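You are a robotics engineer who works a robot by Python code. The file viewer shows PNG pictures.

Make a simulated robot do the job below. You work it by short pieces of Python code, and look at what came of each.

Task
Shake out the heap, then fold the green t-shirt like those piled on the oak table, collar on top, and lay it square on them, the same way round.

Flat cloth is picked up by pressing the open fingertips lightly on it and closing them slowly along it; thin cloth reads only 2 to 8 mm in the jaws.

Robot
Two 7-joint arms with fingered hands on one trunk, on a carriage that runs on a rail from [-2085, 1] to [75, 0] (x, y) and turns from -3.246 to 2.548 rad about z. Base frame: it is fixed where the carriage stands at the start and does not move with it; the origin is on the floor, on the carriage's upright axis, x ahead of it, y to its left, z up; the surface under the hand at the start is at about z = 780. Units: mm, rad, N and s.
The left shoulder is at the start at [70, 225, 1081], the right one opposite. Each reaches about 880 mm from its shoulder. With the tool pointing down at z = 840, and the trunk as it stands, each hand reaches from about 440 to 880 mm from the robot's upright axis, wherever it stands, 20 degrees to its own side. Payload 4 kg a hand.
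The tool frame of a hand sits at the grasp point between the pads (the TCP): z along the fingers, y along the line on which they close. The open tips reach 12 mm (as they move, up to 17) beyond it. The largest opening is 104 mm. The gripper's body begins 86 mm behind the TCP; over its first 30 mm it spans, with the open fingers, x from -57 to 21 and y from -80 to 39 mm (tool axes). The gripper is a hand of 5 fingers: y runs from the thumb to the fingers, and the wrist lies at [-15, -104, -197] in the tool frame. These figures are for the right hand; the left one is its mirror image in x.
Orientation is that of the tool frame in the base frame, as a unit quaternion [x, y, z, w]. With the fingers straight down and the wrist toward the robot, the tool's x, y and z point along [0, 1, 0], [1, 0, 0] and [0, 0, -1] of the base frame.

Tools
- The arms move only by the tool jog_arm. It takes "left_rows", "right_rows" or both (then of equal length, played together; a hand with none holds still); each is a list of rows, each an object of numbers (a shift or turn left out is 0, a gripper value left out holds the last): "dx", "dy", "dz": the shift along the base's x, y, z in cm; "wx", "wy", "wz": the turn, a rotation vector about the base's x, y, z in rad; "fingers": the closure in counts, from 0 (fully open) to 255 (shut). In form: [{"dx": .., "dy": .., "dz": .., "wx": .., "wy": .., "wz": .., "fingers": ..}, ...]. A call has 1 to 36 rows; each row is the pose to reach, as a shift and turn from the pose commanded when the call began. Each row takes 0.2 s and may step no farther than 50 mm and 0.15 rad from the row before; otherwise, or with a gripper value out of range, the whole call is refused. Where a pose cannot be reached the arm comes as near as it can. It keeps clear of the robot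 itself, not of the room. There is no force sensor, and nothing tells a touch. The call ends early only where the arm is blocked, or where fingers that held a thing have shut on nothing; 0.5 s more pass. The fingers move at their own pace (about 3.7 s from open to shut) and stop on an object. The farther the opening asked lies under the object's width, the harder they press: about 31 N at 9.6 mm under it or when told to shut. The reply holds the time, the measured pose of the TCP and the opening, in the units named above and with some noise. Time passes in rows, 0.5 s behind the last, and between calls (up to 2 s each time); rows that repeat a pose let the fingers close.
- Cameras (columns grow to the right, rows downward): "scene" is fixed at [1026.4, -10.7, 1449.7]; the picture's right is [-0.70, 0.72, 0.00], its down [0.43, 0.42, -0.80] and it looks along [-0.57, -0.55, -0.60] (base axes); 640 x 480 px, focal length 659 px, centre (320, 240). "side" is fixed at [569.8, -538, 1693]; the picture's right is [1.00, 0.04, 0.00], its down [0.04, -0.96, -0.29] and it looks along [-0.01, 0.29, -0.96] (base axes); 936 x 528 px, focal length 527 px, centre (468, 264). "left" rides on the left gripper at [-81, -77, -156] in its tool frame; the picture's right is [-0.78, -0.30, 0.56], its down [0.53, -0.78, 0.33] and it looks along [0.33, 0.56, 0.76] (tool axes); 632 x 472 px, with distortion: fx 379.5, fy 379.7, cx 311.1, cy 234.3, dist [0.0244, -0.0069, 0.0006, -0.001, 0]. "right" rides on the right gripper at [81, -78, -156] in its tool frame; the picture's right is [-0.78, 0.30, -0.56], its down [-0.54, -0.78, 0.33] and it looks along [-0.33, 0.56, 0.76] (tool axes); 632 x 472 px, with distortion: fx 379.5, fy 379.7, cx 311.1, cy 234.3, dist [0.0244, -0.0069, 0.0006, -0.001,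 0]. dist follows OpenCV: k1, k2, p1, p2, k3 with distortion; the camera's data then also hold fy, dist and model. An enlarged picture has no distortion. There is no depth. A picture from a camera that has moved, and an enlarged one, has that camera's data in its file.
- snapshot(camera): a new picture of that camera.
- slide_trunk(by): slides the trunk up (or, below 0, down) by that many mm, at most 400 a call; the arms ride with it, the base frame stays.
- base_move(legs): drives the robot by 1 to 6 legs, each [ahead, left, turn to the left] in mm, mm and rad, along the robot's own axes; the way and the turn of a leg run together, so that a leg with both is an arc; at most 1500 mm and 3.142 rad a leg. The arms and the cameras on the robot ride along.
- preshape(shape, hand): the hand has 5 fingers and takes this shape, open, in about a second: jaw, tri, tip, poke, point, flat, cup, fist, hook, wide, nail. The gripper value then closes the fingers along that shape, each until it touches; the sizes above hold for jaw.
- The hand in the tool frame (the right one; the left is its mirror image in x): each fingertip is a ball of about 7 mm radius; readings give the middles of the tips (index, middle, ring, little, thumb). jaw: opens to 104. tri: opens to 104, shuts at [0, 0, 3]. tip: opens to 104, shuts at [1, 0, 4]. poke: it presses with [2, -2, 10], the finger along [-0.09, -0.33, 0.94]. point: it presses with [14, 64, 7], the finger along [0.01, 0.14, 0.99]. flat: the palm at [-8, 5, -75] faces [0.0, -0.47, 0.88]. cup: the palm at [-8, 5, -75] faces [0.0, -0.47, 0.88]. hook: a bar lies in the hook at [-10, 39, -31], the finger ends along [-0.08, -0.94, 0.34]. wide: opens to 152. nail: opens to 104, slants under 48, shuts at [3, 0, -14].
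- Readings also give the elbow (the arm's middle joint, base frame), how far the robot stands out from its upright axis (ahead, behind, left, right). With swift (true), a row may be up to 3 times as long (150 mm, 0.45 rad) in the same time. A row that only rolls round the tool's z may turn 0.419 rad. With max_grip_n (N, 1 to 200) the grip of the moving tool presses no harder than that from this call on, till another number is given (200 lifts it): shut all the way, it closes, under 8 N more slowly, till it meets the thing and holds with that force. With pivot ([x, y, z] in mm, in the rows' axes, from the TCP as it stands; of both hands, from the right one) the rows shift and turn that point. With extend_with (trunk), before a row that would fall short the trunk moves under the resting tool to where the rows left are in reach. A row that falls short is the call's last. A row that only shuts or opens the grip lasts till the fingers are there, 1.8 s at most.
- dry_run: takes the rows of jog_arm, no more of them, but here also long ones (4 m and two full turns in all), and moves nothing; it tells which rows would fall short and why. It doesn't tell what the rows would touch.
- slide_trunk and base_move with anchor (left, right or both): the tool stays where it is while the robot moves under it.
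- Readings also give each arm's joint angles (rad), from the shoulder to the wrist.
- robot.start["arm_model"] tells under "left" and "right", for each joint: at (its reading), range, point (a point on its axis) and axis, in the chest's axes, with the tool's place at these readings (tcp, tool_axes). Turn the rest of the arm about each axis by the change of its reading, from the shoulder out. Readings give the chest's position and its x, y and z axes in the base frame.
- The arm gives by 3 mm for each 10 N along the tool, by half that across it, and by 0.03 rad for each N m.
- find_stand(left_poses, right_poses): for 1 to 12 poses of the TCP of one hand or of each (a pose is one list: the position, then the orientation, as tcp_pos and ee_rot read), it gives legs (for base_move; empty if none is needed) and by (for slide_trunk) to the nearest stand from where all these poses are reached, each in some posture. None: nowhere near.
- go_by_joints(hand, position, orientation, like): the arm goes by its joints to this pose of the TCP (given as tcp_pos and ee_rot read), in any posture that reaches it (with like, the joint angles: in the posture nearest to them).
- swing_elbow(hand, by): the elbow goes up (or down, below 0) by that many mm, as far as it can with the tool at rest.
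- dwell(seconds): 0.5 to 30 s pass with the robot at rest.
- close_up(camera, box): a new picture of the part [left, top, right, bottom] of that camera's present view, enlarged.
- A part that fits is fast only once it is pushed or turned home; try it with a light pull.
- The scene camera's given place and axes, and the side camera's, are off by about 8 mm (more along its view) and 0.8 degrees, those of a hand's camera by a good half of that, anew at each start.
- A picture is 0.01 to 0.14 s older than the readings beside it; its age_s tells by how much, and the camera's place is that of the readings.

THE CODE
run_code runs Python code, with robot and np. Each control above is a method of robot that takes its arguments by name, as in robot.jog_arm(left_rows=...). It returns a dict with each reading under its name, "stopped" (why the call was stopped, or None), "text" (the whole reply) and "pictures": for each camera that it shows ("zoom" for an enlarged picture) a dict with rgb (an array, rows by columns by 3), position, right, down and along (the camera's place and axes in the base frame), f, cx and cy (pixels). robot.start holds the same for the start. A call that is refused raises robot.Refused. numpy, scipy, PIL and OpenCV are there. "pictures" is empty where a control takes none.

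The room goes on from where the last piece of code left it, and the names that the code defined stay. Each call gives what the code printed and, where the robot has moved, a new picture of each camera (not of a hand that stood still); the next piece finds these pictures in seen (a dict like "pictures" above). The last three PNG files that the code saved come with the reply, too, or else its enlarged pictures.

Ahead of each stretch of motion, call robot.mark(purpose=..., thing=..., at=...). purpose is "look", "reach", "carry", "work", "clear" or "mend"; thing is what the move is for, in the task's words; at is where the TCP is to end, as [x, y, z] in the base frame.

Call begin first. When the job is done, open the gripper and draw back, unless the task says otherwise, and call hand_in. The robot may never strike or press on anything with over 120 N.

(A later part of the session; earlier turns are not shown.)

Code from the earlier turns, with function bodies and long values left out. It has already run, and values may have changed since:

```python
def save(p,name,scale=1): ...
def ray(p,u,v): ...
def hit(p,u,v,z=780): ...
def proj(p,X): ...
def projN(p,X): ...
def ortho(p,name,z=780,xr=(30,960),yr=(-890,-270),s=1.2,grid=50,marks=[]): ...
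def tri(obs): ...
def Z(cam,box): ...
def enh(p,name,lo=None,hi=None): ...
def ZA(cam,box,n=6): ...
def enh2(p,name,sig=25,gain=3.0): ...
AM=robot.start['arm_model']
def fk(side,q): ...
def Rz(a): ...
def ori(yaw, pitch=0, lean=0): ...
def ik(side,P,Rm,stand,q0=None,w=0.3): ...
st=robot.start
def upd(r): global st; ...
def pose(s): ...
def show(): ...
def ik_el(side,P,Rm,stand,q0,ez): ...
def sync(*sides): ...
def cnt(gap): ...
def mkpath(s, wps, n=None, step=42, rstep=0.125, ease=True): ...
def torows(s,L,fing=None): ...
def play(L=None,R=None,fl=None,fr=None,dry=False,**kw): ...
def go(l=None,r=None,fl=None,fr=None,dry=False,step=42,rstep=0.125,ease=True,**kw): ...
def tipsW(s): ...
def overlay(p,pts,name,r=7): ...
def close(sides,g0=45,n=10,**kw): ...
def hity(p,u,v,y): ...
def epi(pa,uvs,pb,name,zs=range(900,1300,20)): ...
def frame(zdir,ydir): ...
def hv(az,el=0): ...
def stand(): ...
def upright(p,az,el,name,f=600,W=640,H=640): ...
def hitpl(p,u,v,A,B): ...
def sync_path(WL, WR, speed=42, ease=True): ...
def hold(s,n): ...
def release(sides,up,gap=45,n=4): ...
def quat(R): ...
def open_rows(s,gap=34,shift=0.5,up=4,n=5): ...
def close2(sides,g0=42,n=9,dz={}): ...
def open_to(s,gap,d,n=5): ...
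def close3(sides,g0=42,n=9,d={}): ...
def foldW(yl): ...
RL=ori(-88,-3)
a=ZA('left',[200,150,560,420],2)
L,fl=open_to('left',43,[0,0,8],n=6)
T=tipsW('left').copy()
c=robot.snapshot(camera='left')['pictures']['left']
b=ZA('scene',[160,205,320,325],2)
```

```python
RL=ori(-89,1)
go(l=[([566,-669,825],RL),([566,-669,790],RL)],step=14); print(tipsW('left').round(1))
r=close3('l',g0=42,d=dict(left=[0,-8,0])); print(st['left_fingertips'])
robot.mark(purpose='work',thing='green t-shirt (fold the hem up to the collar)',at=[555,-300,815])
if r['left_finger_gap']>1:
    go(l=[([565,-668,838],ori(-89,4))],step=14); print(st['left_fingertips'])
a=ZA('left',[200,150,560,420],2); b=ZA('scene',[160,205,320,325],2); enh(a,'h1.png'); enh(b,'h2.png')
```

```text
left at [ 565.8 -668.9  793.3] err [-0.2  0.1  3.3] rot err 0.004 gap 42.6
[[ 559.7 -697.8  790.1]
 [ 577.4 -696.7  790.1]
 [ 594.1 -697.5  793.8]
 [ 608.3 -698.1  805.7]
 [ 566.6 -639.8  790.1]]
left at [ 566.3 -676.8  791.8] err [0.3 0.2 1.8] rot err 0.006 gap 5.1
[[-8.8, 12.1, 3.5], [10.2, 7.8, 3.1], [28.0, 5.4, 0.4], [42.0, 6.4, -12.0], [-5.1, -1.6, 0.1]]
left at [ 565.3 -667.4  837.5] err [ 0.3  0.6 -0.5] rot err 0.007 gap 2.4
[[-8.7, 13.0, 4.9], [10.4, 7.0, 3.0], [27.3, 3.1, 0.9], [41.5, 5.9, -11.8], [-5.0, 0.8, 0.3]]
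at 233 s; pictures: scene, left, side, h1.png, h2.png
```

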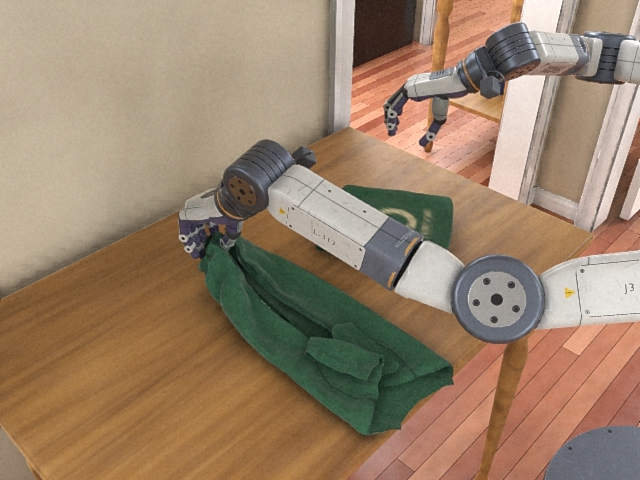

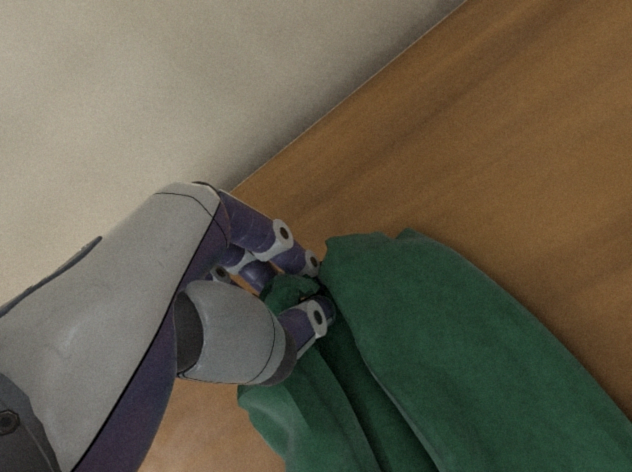

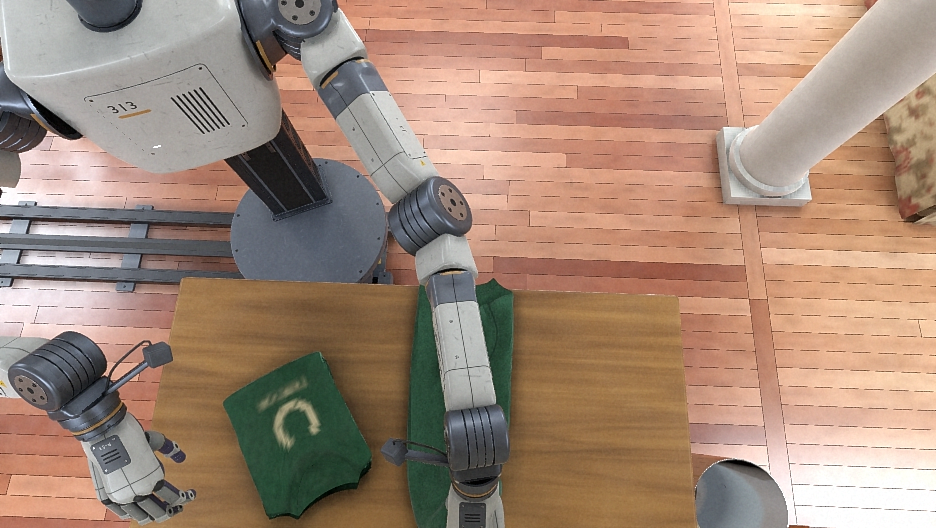

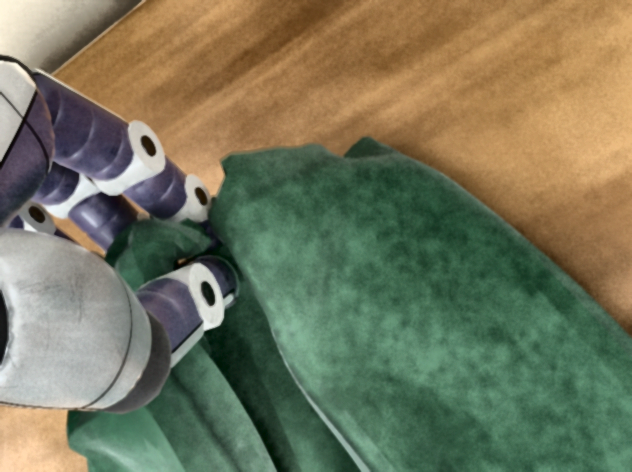

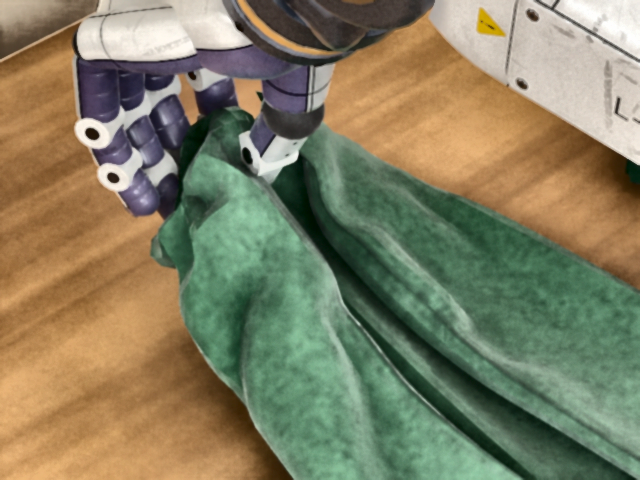

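```python
q=st['left_joint angles']
for P,p in [([558,-450,950],18),([556,-370,895],24),([555,-320,820],28)]:
    r_=ik('left',P,ori(-89,p),stand(),q); q=r_[0]; print(r_)
W=[([563,-622,905],ori(-89,9)),([560,-545,955],ori(-89,14)),([558,-450,958],ori(-89,19))]
go(l=W,step=28,dry=True); go(l=W,step=28); show()
b=ZA('scene',[190,170,510,470],2); enh(b,'h2.png')
```

```text
(array([ 0.75,  0.86, -0.3 ,  1.94,  1.01, -1.31,  0.2 ]), 0.0, array([609., -38., 911.]))
(array([ 0.16,  0.85,  0.16,  2.19,  1.  , -1.16,  0.08]), 0.0, array([569.,  67., 847.]))
(array([-0.25,  0.68,  0.37,  2.24,  1.04, -0.94, -0.19]), 0.0, array([496., 146., 808.]))
every row is in reach
left fingertips at the last pose, as now bent (base frame): [[550.0, -464.0, 957.0], [569.0, -457.0, 957.0], [586.0, -453.0, 958.0], [600.0, -450.0, 971.0], [553.0, -450.0, 958.0]]
left at [ 557.1 -450.3  957.7] err [-0.9 -0.3 -0.3] rot err 0.006 gap 1.8
t 235.7
left_tcp_pos [557.1, -450.3, 957.7]
left_ee_rot [0.986, 0.006, 0.003, 0.165]
left_finger_gap 1.8
left_joint angles [0.738, 0.838, -0.262, 1.946, 0.998, -1.323, 0.178]
left_elbow [605.0, -42.0, 907.0]
right_tcp_pos [167.5, -620.2, 899.7]
right_ee_rot [0.962, 0.241, 0.03, 0.125]
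right_finger_gap 39.9
right_joint angles [1.189, 0.775, -1.103, 1.993, 0.635, -1.354, 1.0]
right_elbow [-223.0, -458.0, 978.0]
robot x, y, heading [76.6, 1.0, -1.181]
chest position [75.4, -0.1, 1064.7]
at 236 s; pictures: scene, left, side, h2.png
```

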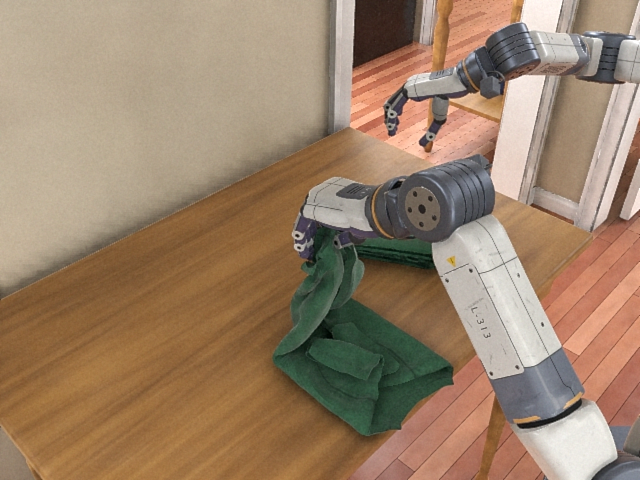

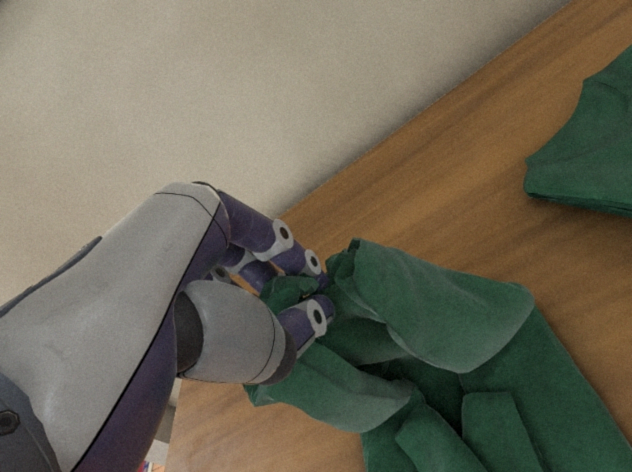

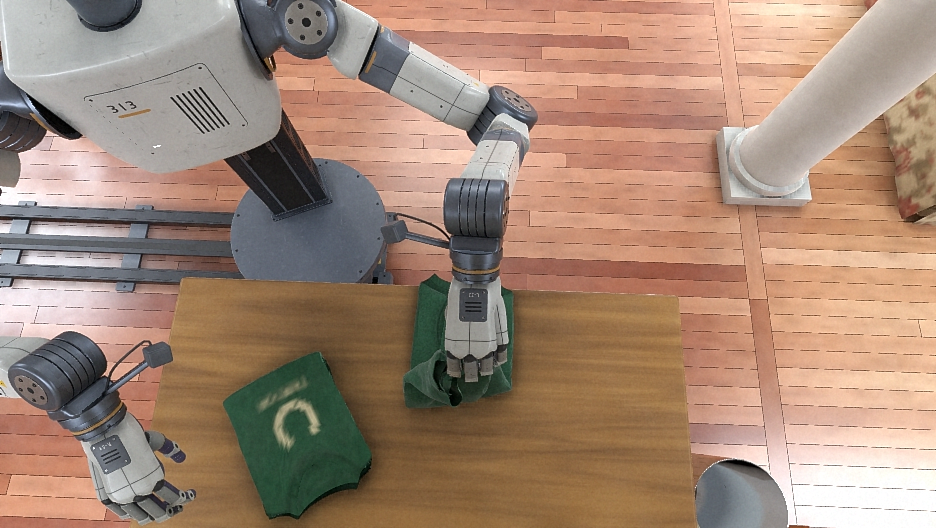

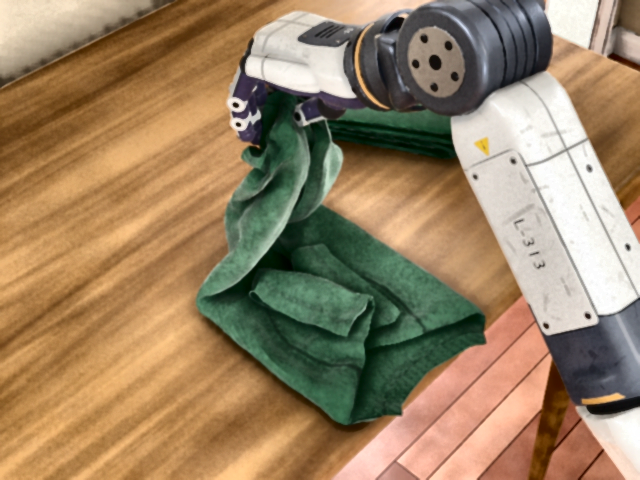

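```python
a=ZA('left',[220,200,580,470],2); b=ZA('scene',[235,215,435,375],2); c=ZA('side',[385,330,535,420],2); enh(a,'h1.png'); enh(b,'h2.png'); enh(c,'h3.png')
```

```text
at 236 s; pictures: h1.png, h2.png, h3.png
```

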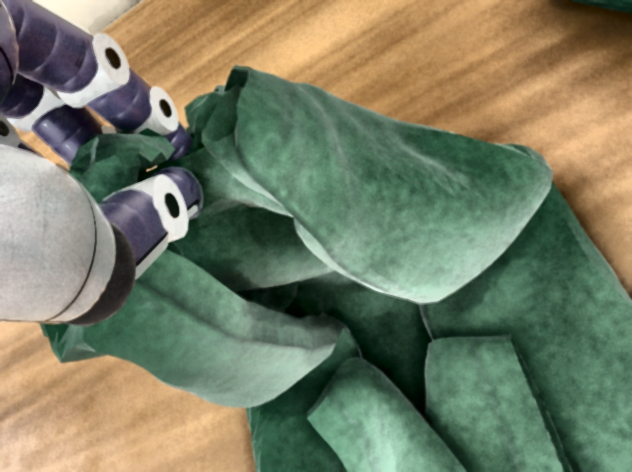

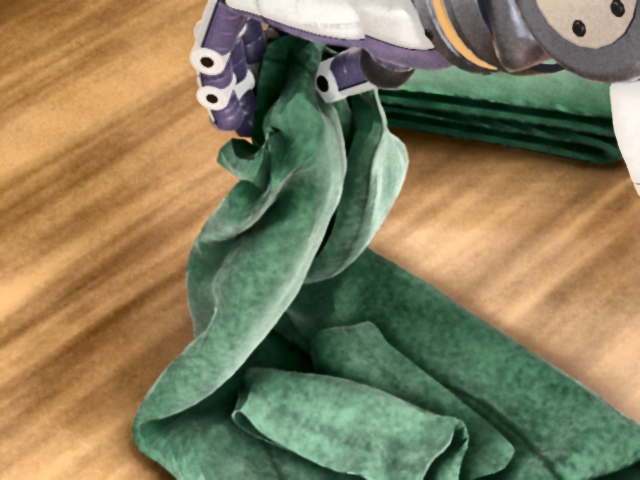

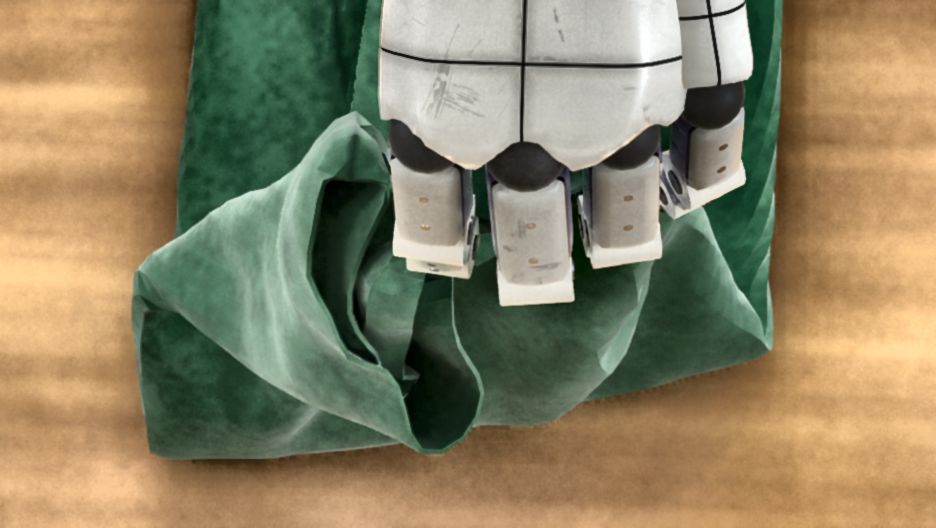

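```python
robot.mark(purpose='mend',thing='green t-shirt (lay the hem back flat)',at=[557,-682,800])
W=[([558,-545,950],ori(-89,14)),([558,-628,895],ori(-89,10)),([558,-672,835],ori(-89,6)),([558,-684,802],ori(-89,4))]
go(l=W,step=28,dry=True); go(l=W,step=28)
a=ZA('left',[200,150,560,420],2); b=ZA('scene',[160,205,320,325],2); enh(a,'h1.png'); enh(b,'h2.png')
```

```text
every row is in reach
left fingertips at the last pose, as now bent (base frame): [[550.0, -698.0, 798.0], [569.0, -690.0, 799.0], [586.0, -687.0, 801.0], [600.0, -687.0, 814.0], [553.0, -684.0, 802.0]]
left at [ 558.3 -683.9  802.1] err [0.3 0.1 0.1] rot err 0.004 gap 1.8
at 240 s; pictures: scene, left, side, h1.png, h2.png
```

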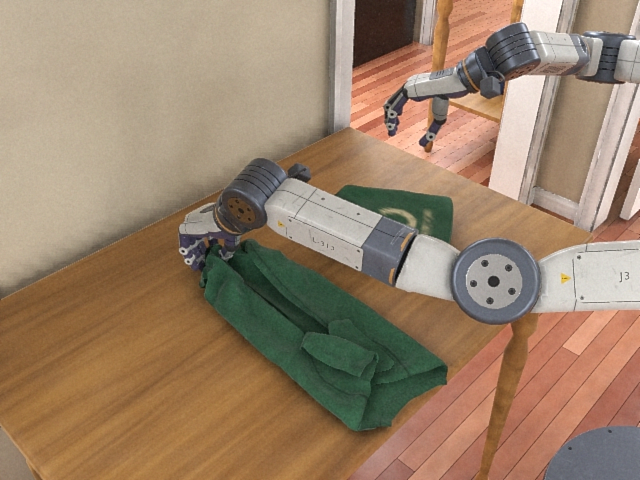

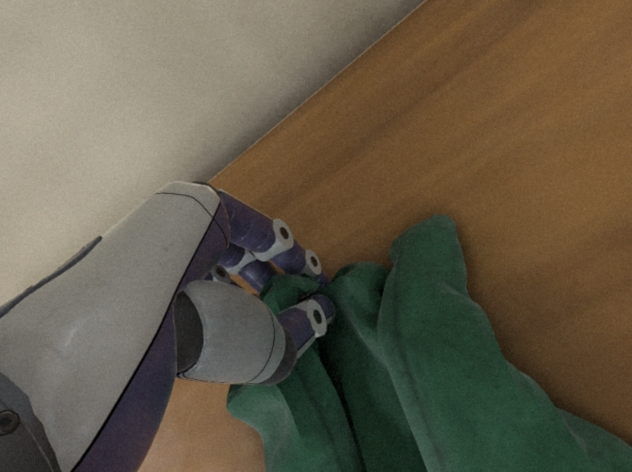

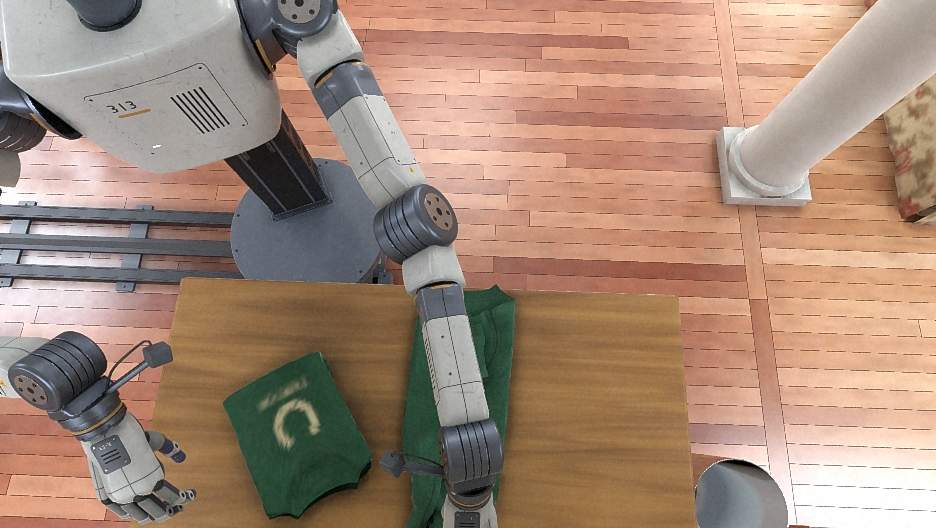

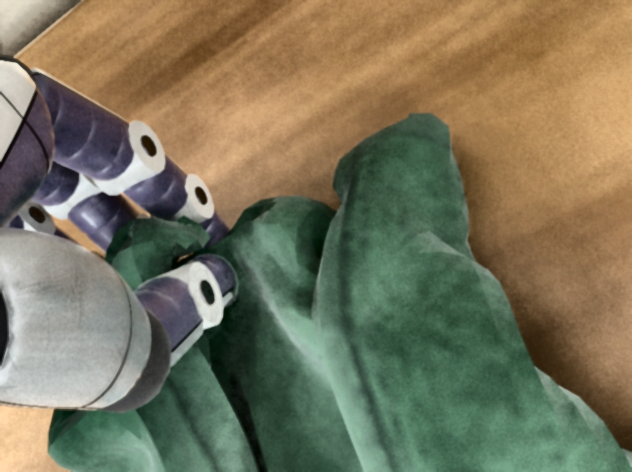

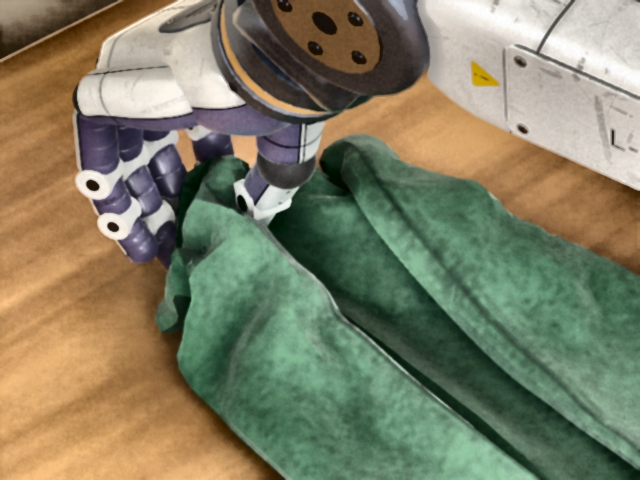

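```python
L,fl=open_to('left',43,[0,0,4],n=6); play(L,None,fl)
go(l=[([560,-682,850],None),([640,-590,905],ori(-80,5))],step=28)
g3=ZA('side',[330,240,680,528],2); ortho(g3,'o1.png',z=788,xr=(420,700),yr=(-740,-260),s=2,grid=25)
b=ZA('scene',[160,205,360,355],2); enh(b,'h2.png'); a=ZA('left',[330,60,632,290],2); enh(a,'h1.png')
```

```text
left at [ 558.  -684.1  806.1] err [ 0.  -0.1  0.1] rot err 0.004 gap 41.4
left at [ 640.1 -589.8  904.8] err [ 0.1  0.2 -0.2] rot err 0.007 gap 41.7
at 245 s; pictures: scene, left, side, o1.png, h2.png, h1.png
```

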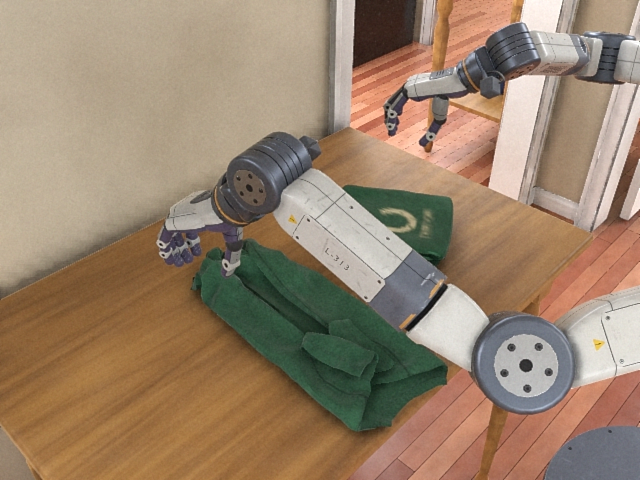

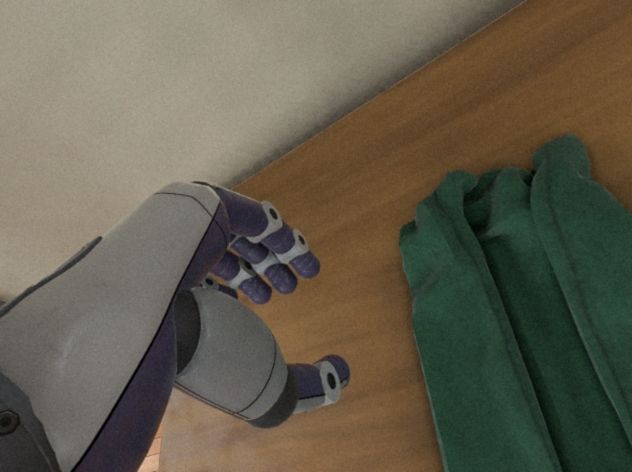

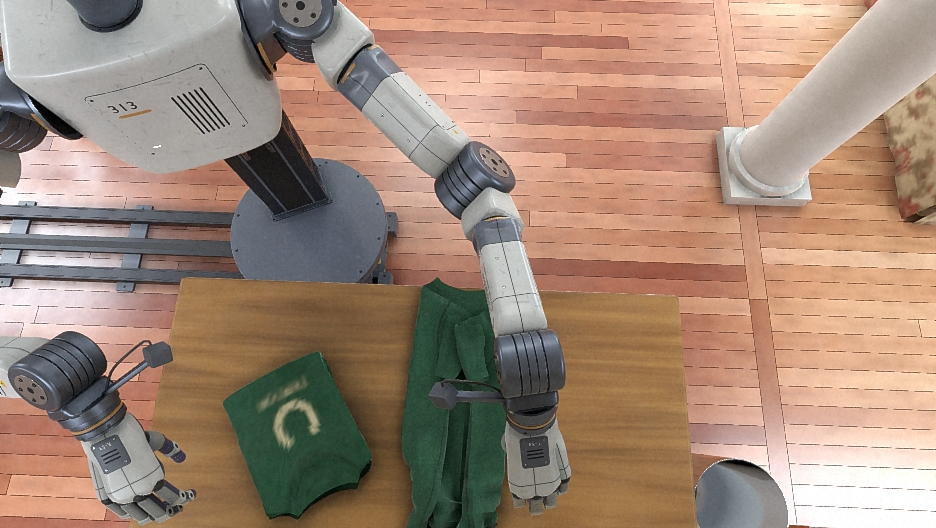

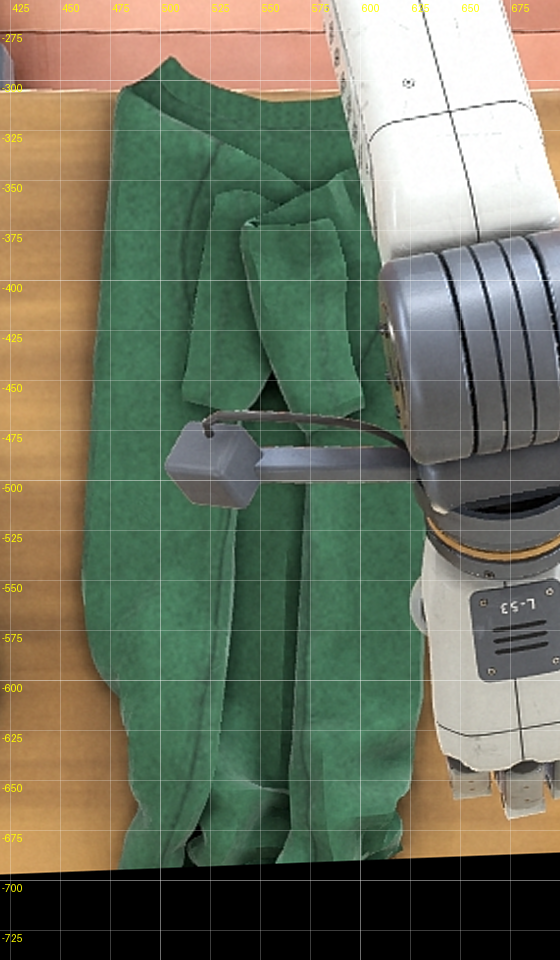

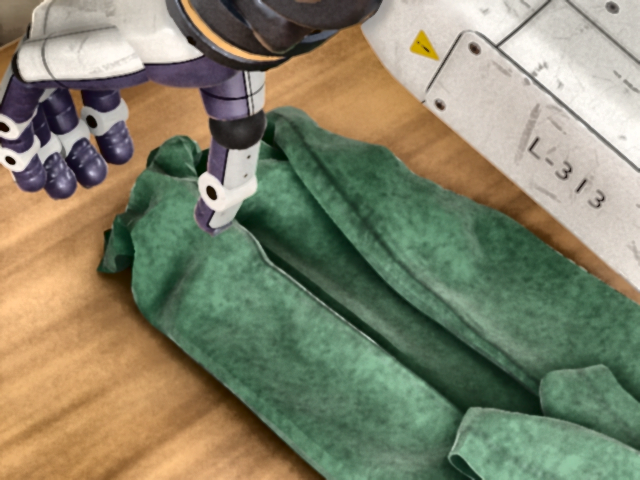

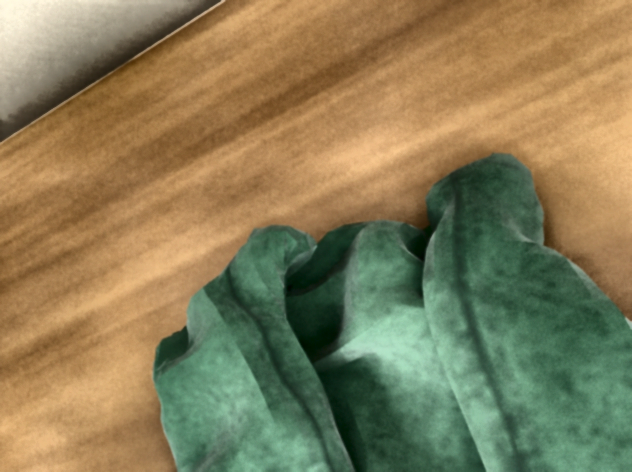

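```python
show()
ps=robot.snapshot(camera='side')['pictures']['side']
pc=robot.snapshot(camera='scene')['pictures']['scene']
from PIL import Image
Image.fromarray(ps['rgb']).save('a_side.png'); Image.fromarray(pc['rgb']).save('a_scene.png')
```

```text
t 244.7
left_tcp_pos [640.1, -589.8, 904.8]
left_ee_rot [0.995, 0.084, 0.005, 0.045]
left_finger_gap 41.7
left_joint angles [1.171, 0.511, -0.553, 1.084, 0.82, -1.295, -0.021]
left_elbow [564.0, -183.0, 962.0]
right_tcp_pos [167.6, -620.0, 900.0]
right_ee_rot [0.962, 0.241, 0.03, 0.125]
right_finger_gap 39.9
right_joint angles [1.192, 0.775, -1.101, 1.993, 0.639, -1.356, 1.0]
right_elbow [-223.0, -458.0, 977.0]
robot x, y, heading [76.6, 1.0, -1.181]
chest position [75.6, 0.1, 1063.4]
at 245 s; pictures: a_side.png, a_scene.png
```

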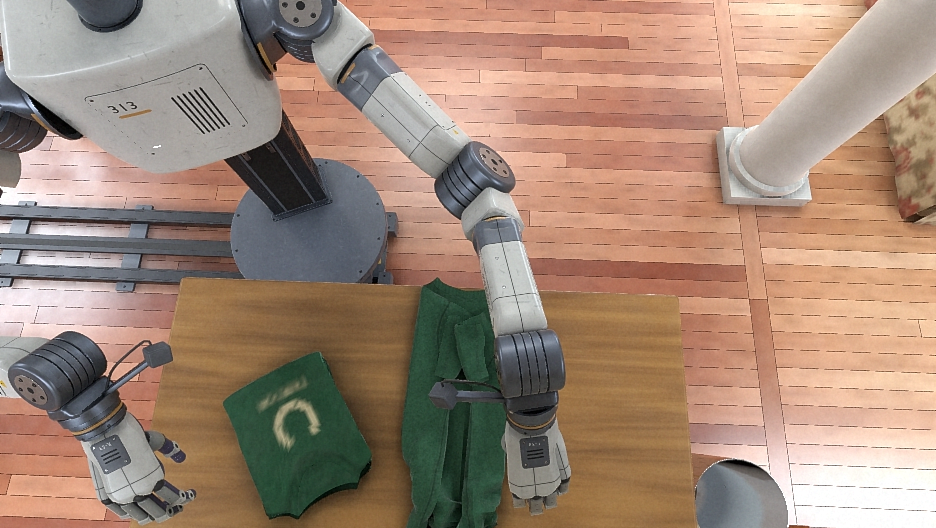

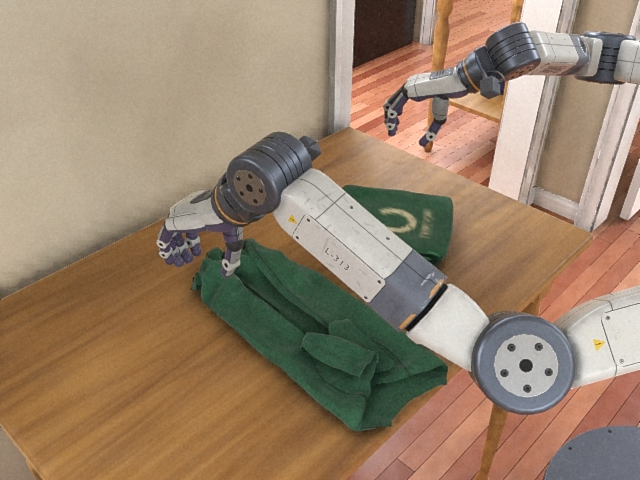

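```python
p1=ZA('scene',[170,210,470,435],4); enh(p1,'b1.png')
pl=robot.snapshot(camera='left')['pictures']['left']; enh(pl,'b2.png')
pr=robot.snapshot(camera='right')['pictures']['right']; enh(pr,'b3.png')
```

```text
at 245 s; pictures: b1.png, b2.png, b3.png
```

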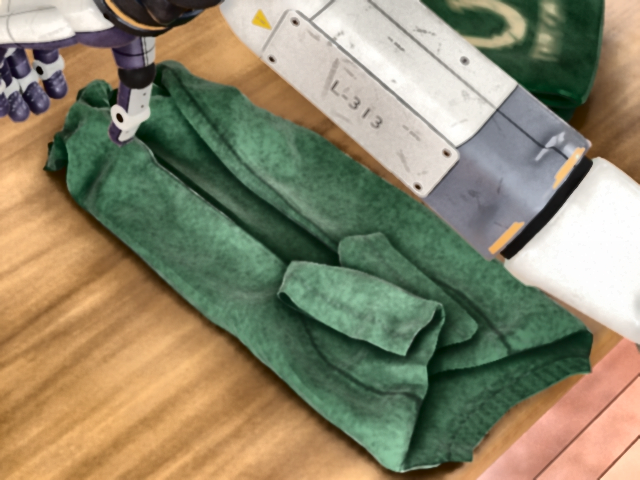

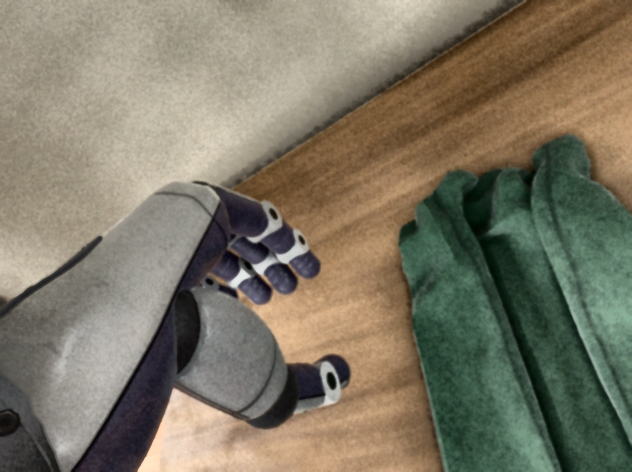

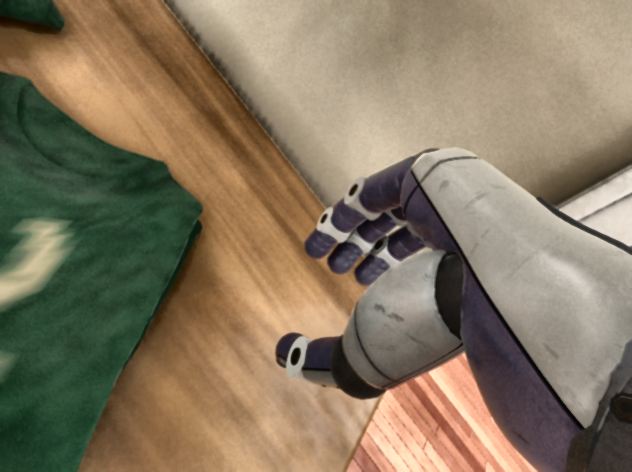

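```python
pL=ZA('left',[370,110,632,330],6); enh(pL,'b1.png')
pS=ZA('scene',[180,220,300,310],6); enh(pS,'b2.png')
pT=ZA('side',[360,380,560,528],6); enh(pT,'b3.png')
print(pL['rgb'].shape,pS['rgb'].shape,pT['rgb'].shape, pL['position'])
```

```text
(472, 632, 3) (480, 640, 3) (528, 936, 3) [ 544.9 -513.  1052.8]
at 245 s; pictures: b1.png, b2.png, b3.png
```

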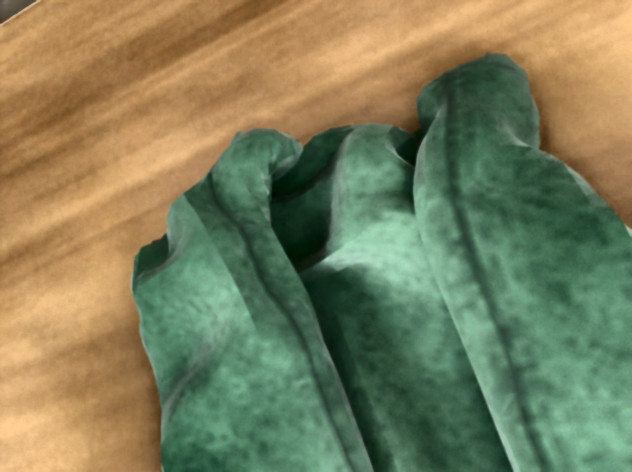

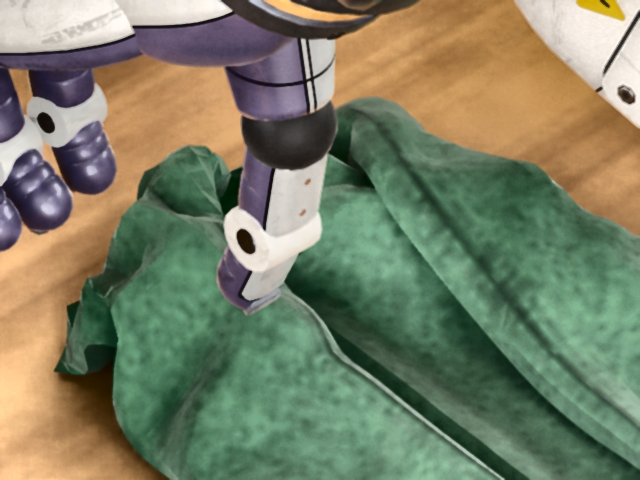

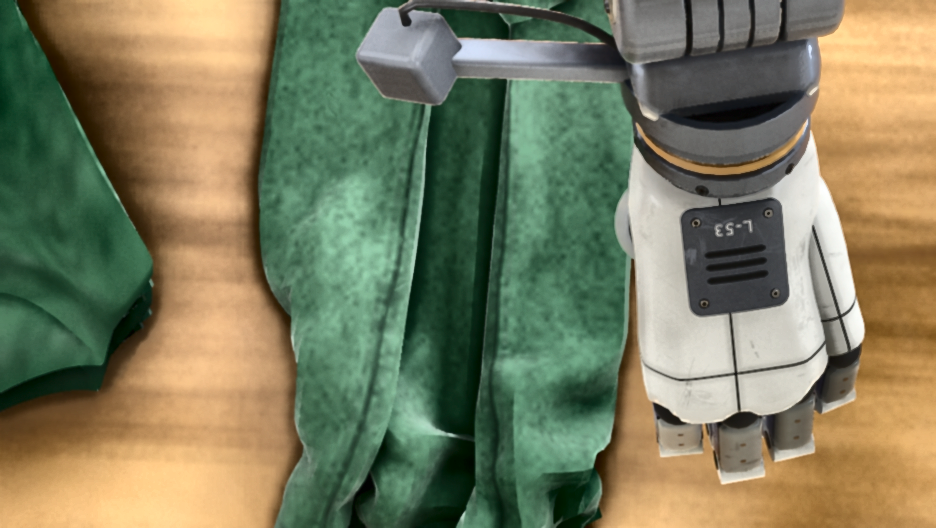

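```python
for n,a,b in [('right roll end',(490,57),(365,98)),('left ridge end',(255,132),(192,148)),('left hem corner',(135,258),(57,370)),('mid',(375,127),(330,158)),('right step',(540,150),(440,137))]:
    print(n,tri([(pL,*a),(pS,*b)]))
ortho(pL,'b1.png',z=800,xr=(440,660),yr=(-750,-560),s=4,grid=20)
ortho(pT,'b2.png',z=800,xr=(440,660),yr=(-750,-560),s=4,grid=20)
print(AM['left']['range'],AM['right']['range'])
print(st['left_fingertips'],st['right_fingertips'])
S=(76,-67.7,1064)
for yaw in (-30,-15,0):
  for lean in (-20,-10,0,10,20):
    R=ori(yaw,0,lean)
    print(yaw,lean,R[:,2].round(2),ik('left',(545,-670,795),R,S,st['left_joint angles']))
```

```text
right roll end (array([ 493.9, -686.4,  806.3]), [0.7, 0.7])
left ridge end (array([ 561.2, -683.8,  826.5]), [0.0, 0.0])
left hem corner (array([ 620.9, -682. ,  783.4]), [3.9, 3.9])
mid (array([ 528.6, -667.8,  816.5]), [4.7, 4.7])
right step (array([ 499.2, -645. ,  816.4]), [1.1, 1.1])
[[-1.15192, 2.96706], [-0.40143, 2.56563], [-2.56563, 2.56563], [0.03491, 2.51327], [-2.86234, 2.86234], [-2.00713, 2.00713], [-3.00197, 3.00197]] [[-1.15192, 2.96706], [-0.40143, 2.56563], [-2.56563, 2.56563], [0.03491, 2.51327], [-2.86234, 2.86234], [-2.00713, 2.00713], [-3.00197, 3.00197]]
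[[-5.3, 28.8, 3.9], [11.1, 27.7, 3.6], [28.1, 28.9, 1.6], [41.8, 30.5, -12.5], [-0.5, -28.4, 3.2]] [[5.8, 28.2, 3.7], [-11.3, 28.2, 3.8], [-27.8, 29.4, -0.3], [-42.6, 30.7, -11.5], [0.2, -29.0, 3.3]]
-30 -20 [-0.17 -0.3  -0.94] (array([ 1.03,  0.19, -0.57,  0.96,  0.2 , -1.23,  1.14]), 0.0, array([ 472., -235.,  907.]))
-30 -10 [-0.09 -0.15 -0.98] (array([ 1.15,  0.14, -0.7 ,  0.79,  0.22, -1.3 ,  1.11]), 0.0, array([ 462., -259.,  941.]))
-30 0 [ 0.  0. -1.] (array([ 1.29,  0.04, -0.84,  0.53,  0.25, -1.31,  1.06]), 0.0, array([ 435., -286.,  981.]))
-30 10 [ 0.09  0.15 -0.98] (array([ 1.42, -0.14, -0.84,  0.12,  0.18, -1.21,  0.97]), 8.0, array([ 379., -311., 1026.]))
-30 20 [ 0.17  0.3  -0.94] (array([ 1.4 , -0.18, -0.67,  0.12, -0.09, -1.27,  0.91]), 25.7, array([ 369., -312., 1023.]))
-15 -20 [-0.09 -0.33 -0.94] (array([ 1.07,  0.13, -0.63,  0.9 ,  0.07, -1.34,  1.44]), 0.0, array([ 457., -249.,  916.]))
-15 -10 [-0.04 -0.17 -0.98] (array([ 1.22,  0.07, -0.77,  0.65,  0.16, -1.38,  1.38]), 0.0, array([ 441., -276.,  961.]))
-15 0 [ 0.  0. -1.] (array([ 1.42, -0.13, -0.9 ,  0.12,  0.25, -1.25,  1.27]), 4.3, array([ 381., -311., 1027.]))
-15 10 [ 0.04  0.17 -0.98] (array([ 1.42, -0.16, -0.79,  0.12,  0.09, -1.32,  1.2 ]), 25.1, array([ 375., -312., 1026.]))
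-15 20 [ 0.09  0.33 -0.94] (array([ 1.41, -0.18, -0.73,  0.12, -0.04, -1.38,  1.13]), 45.8, array([ 368., -313., 1025.]))
0 -20 [ 0.   -0.34 -0.94] (array([ 1.15,  0.06, -0.73,  0.75,  0.02, -1.44,  1.71]), 0.0, array([ 438., -270.,  940.]))
0 -10 [ 0.   -0.17 -0.98] (array([ 1.37, -0.08, -0.92,  0.28,  0.23, -1.36,  1.62]), 0.0, array([ 397., -304., 1008.]))
0 0 [ 0.  0. -1.] (array([ 1.41, -0.16, -0.65,  0.12, -0.03, -1.35,  1.49]), 20.9, array([ 376., -312., 1027.]))
0 10 [ 0.    0.17 -0.98] (array([ 1.41, -0.18, -0.5 ,  0.12, -0.2 , -1.42,  1.4 ]), 43.2, array([ 373., -312., 1028.]))
0 20 [ 0.    0.34 -0.94] (array([ 1.41, -0.18, -0.53,  0.12, -0.2 , -1.48,  1.32]), 65.6, array([ 370., -313., 1028.]))
at 245 s; pictures: b1.png, b2.png
```

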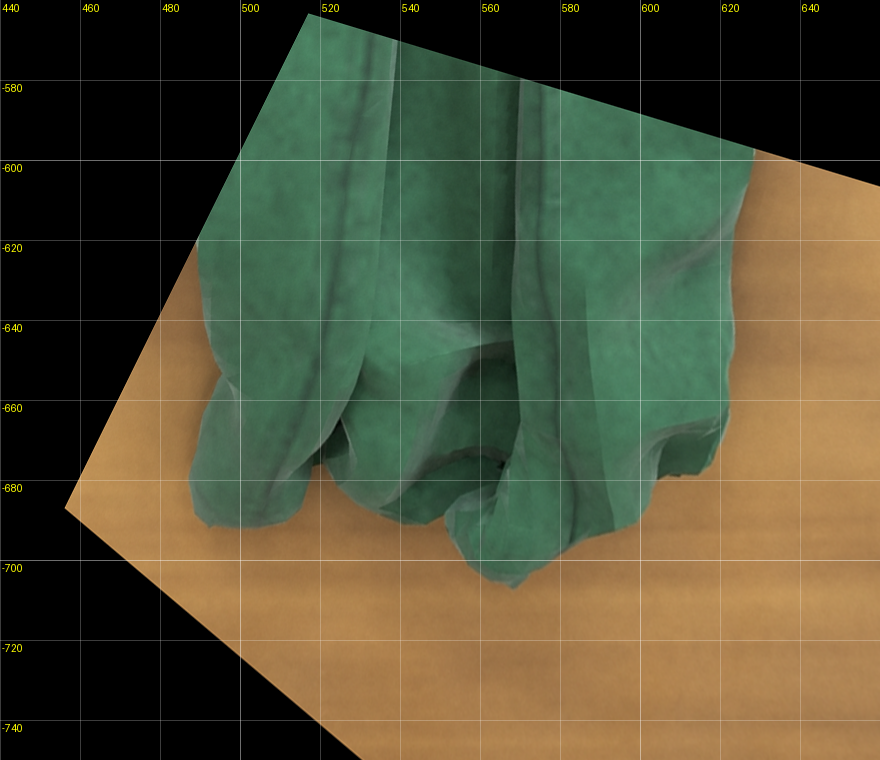

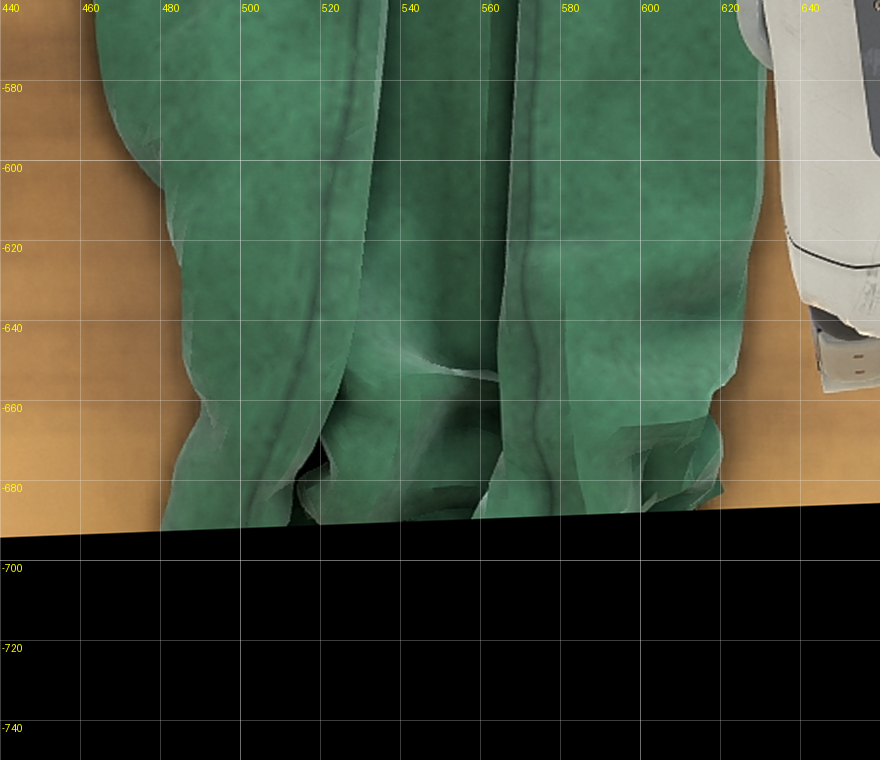

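```python
R1=ori(-8,2,-12)
W=[((585,-645,895),ori(-35,3,-7)),((547,-670,858),R1),((546,-671,806),R1)]
go(l=W,fl=cnt(66),dry=True)
```

```text
every row is in reach
left fingertips at the last pose, as now bent (base frame): [[574.0, -682.0, 804.0], [575.0, -665.0, 801.0], [579.0, -648.0, 800.0], [583.0, -632.0, 810.0], [517.0, -668.0, 802.0]]
at 245 s; pictures: scene, side
```

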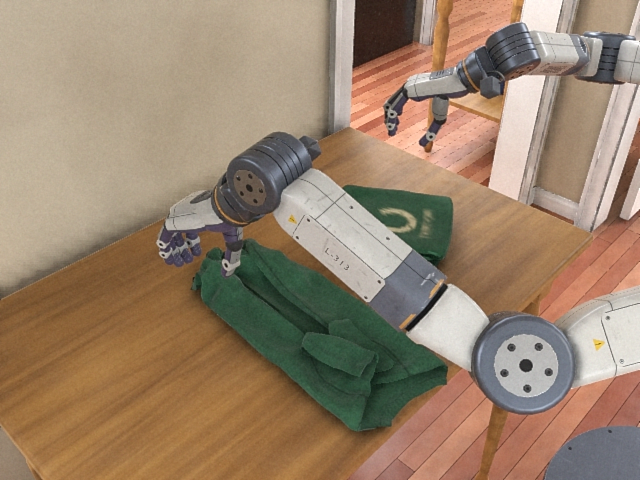

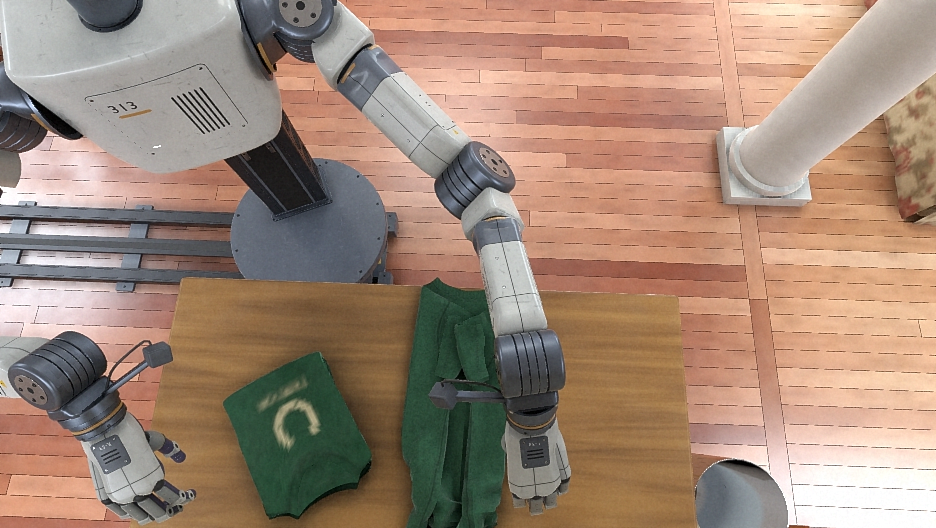

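```python
R1=ori(-8,3,-11)
robot.mark(purpose='work',thing='green t-shirt (spread and flatten the hem end)',at=[546,-672,795])
L=mkpath('left',[((585,-645,895),ori(-35,3,-7)),((547,-671,858),R1),((546,-672,808),R1)])
L+=[(np.array([546,-672,799.]),R1),(np.array([546,-672,794.5]),R1)]
r=play(L,None,cnt(66))
print(tipsW('left').round(1))
```

```text
left at [ 545.6 -672.3  797.2] err [-0.4 -0.3  2.7] rot err 0.008 gap 64.8
[[ 584.1 -685.   796.5]
 [ 586.8 -667.4  793.3]
 [ 589.5 -650.6  793.3]
 [ 589.5 -635.1  802. ]
 [ 505.  -667.9  792.1]]
at 248 s; pictures: scene, left, side
```

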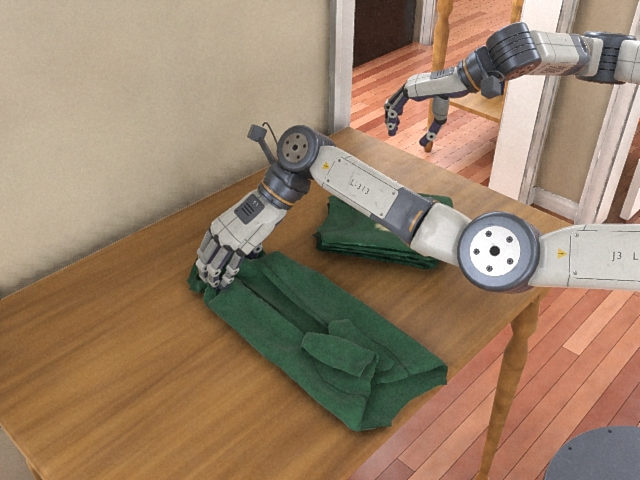

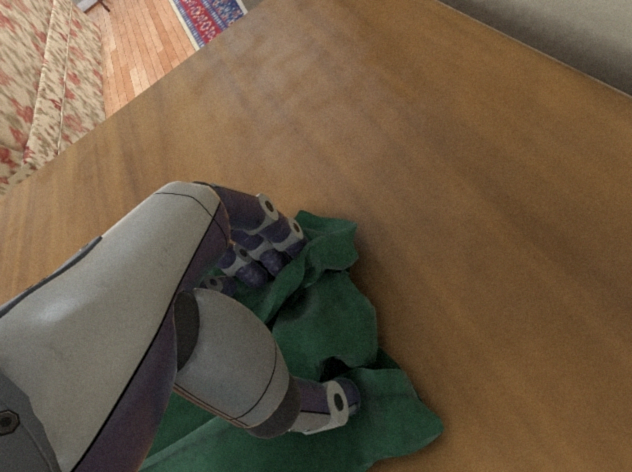

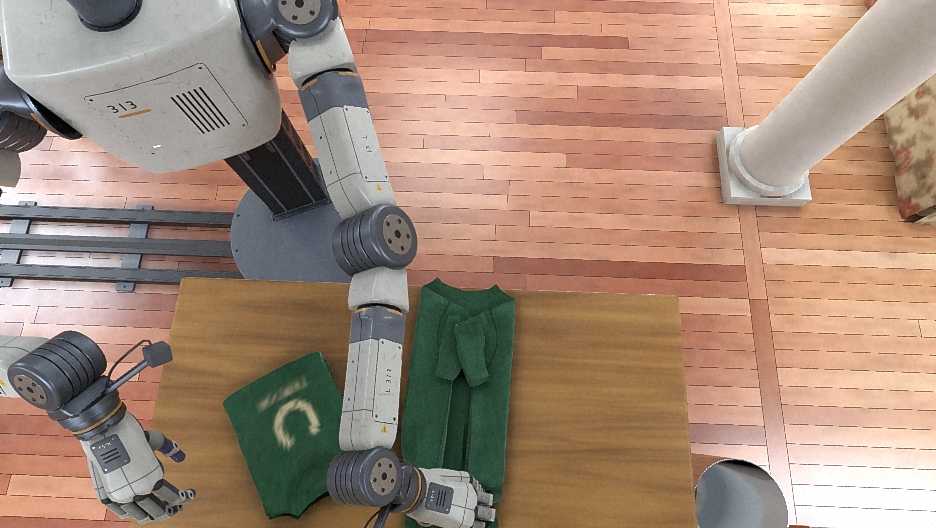

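```python
rows,f=open_to('left',95,[0,0,0],4)
r=play(rows,None,f)
print(tipsW('left').round(1))
pl=ZA('left',[130,170,520,472],4); enh(pl,'b1.png')
pC=ZA('side',[380,260,560,400],6); ortho(pC,'b2.png',z=785,xr=(450,670),yr=(-480,-260),s=4,grid=20)
pS=ZA('scene',[290,320,460,440],6); enh(pS,'b3.png')
```

```text
left at [ 544.4 -672.2  798. ] err [-1.6 -0.2  3.5] rot err 0.004 gap 87.3
[[ 586.4 -685.7  796.9]
 [ 592.9 -668.4  794.8]
 [ 592.7 -651.9  794.9]
 [ 593.8 -635.1  805. ]
 [ 498.1 -667.3  790.9]]
at 251 s; pictures: scene, left, side, b1.png, b2.png, b3.png
```

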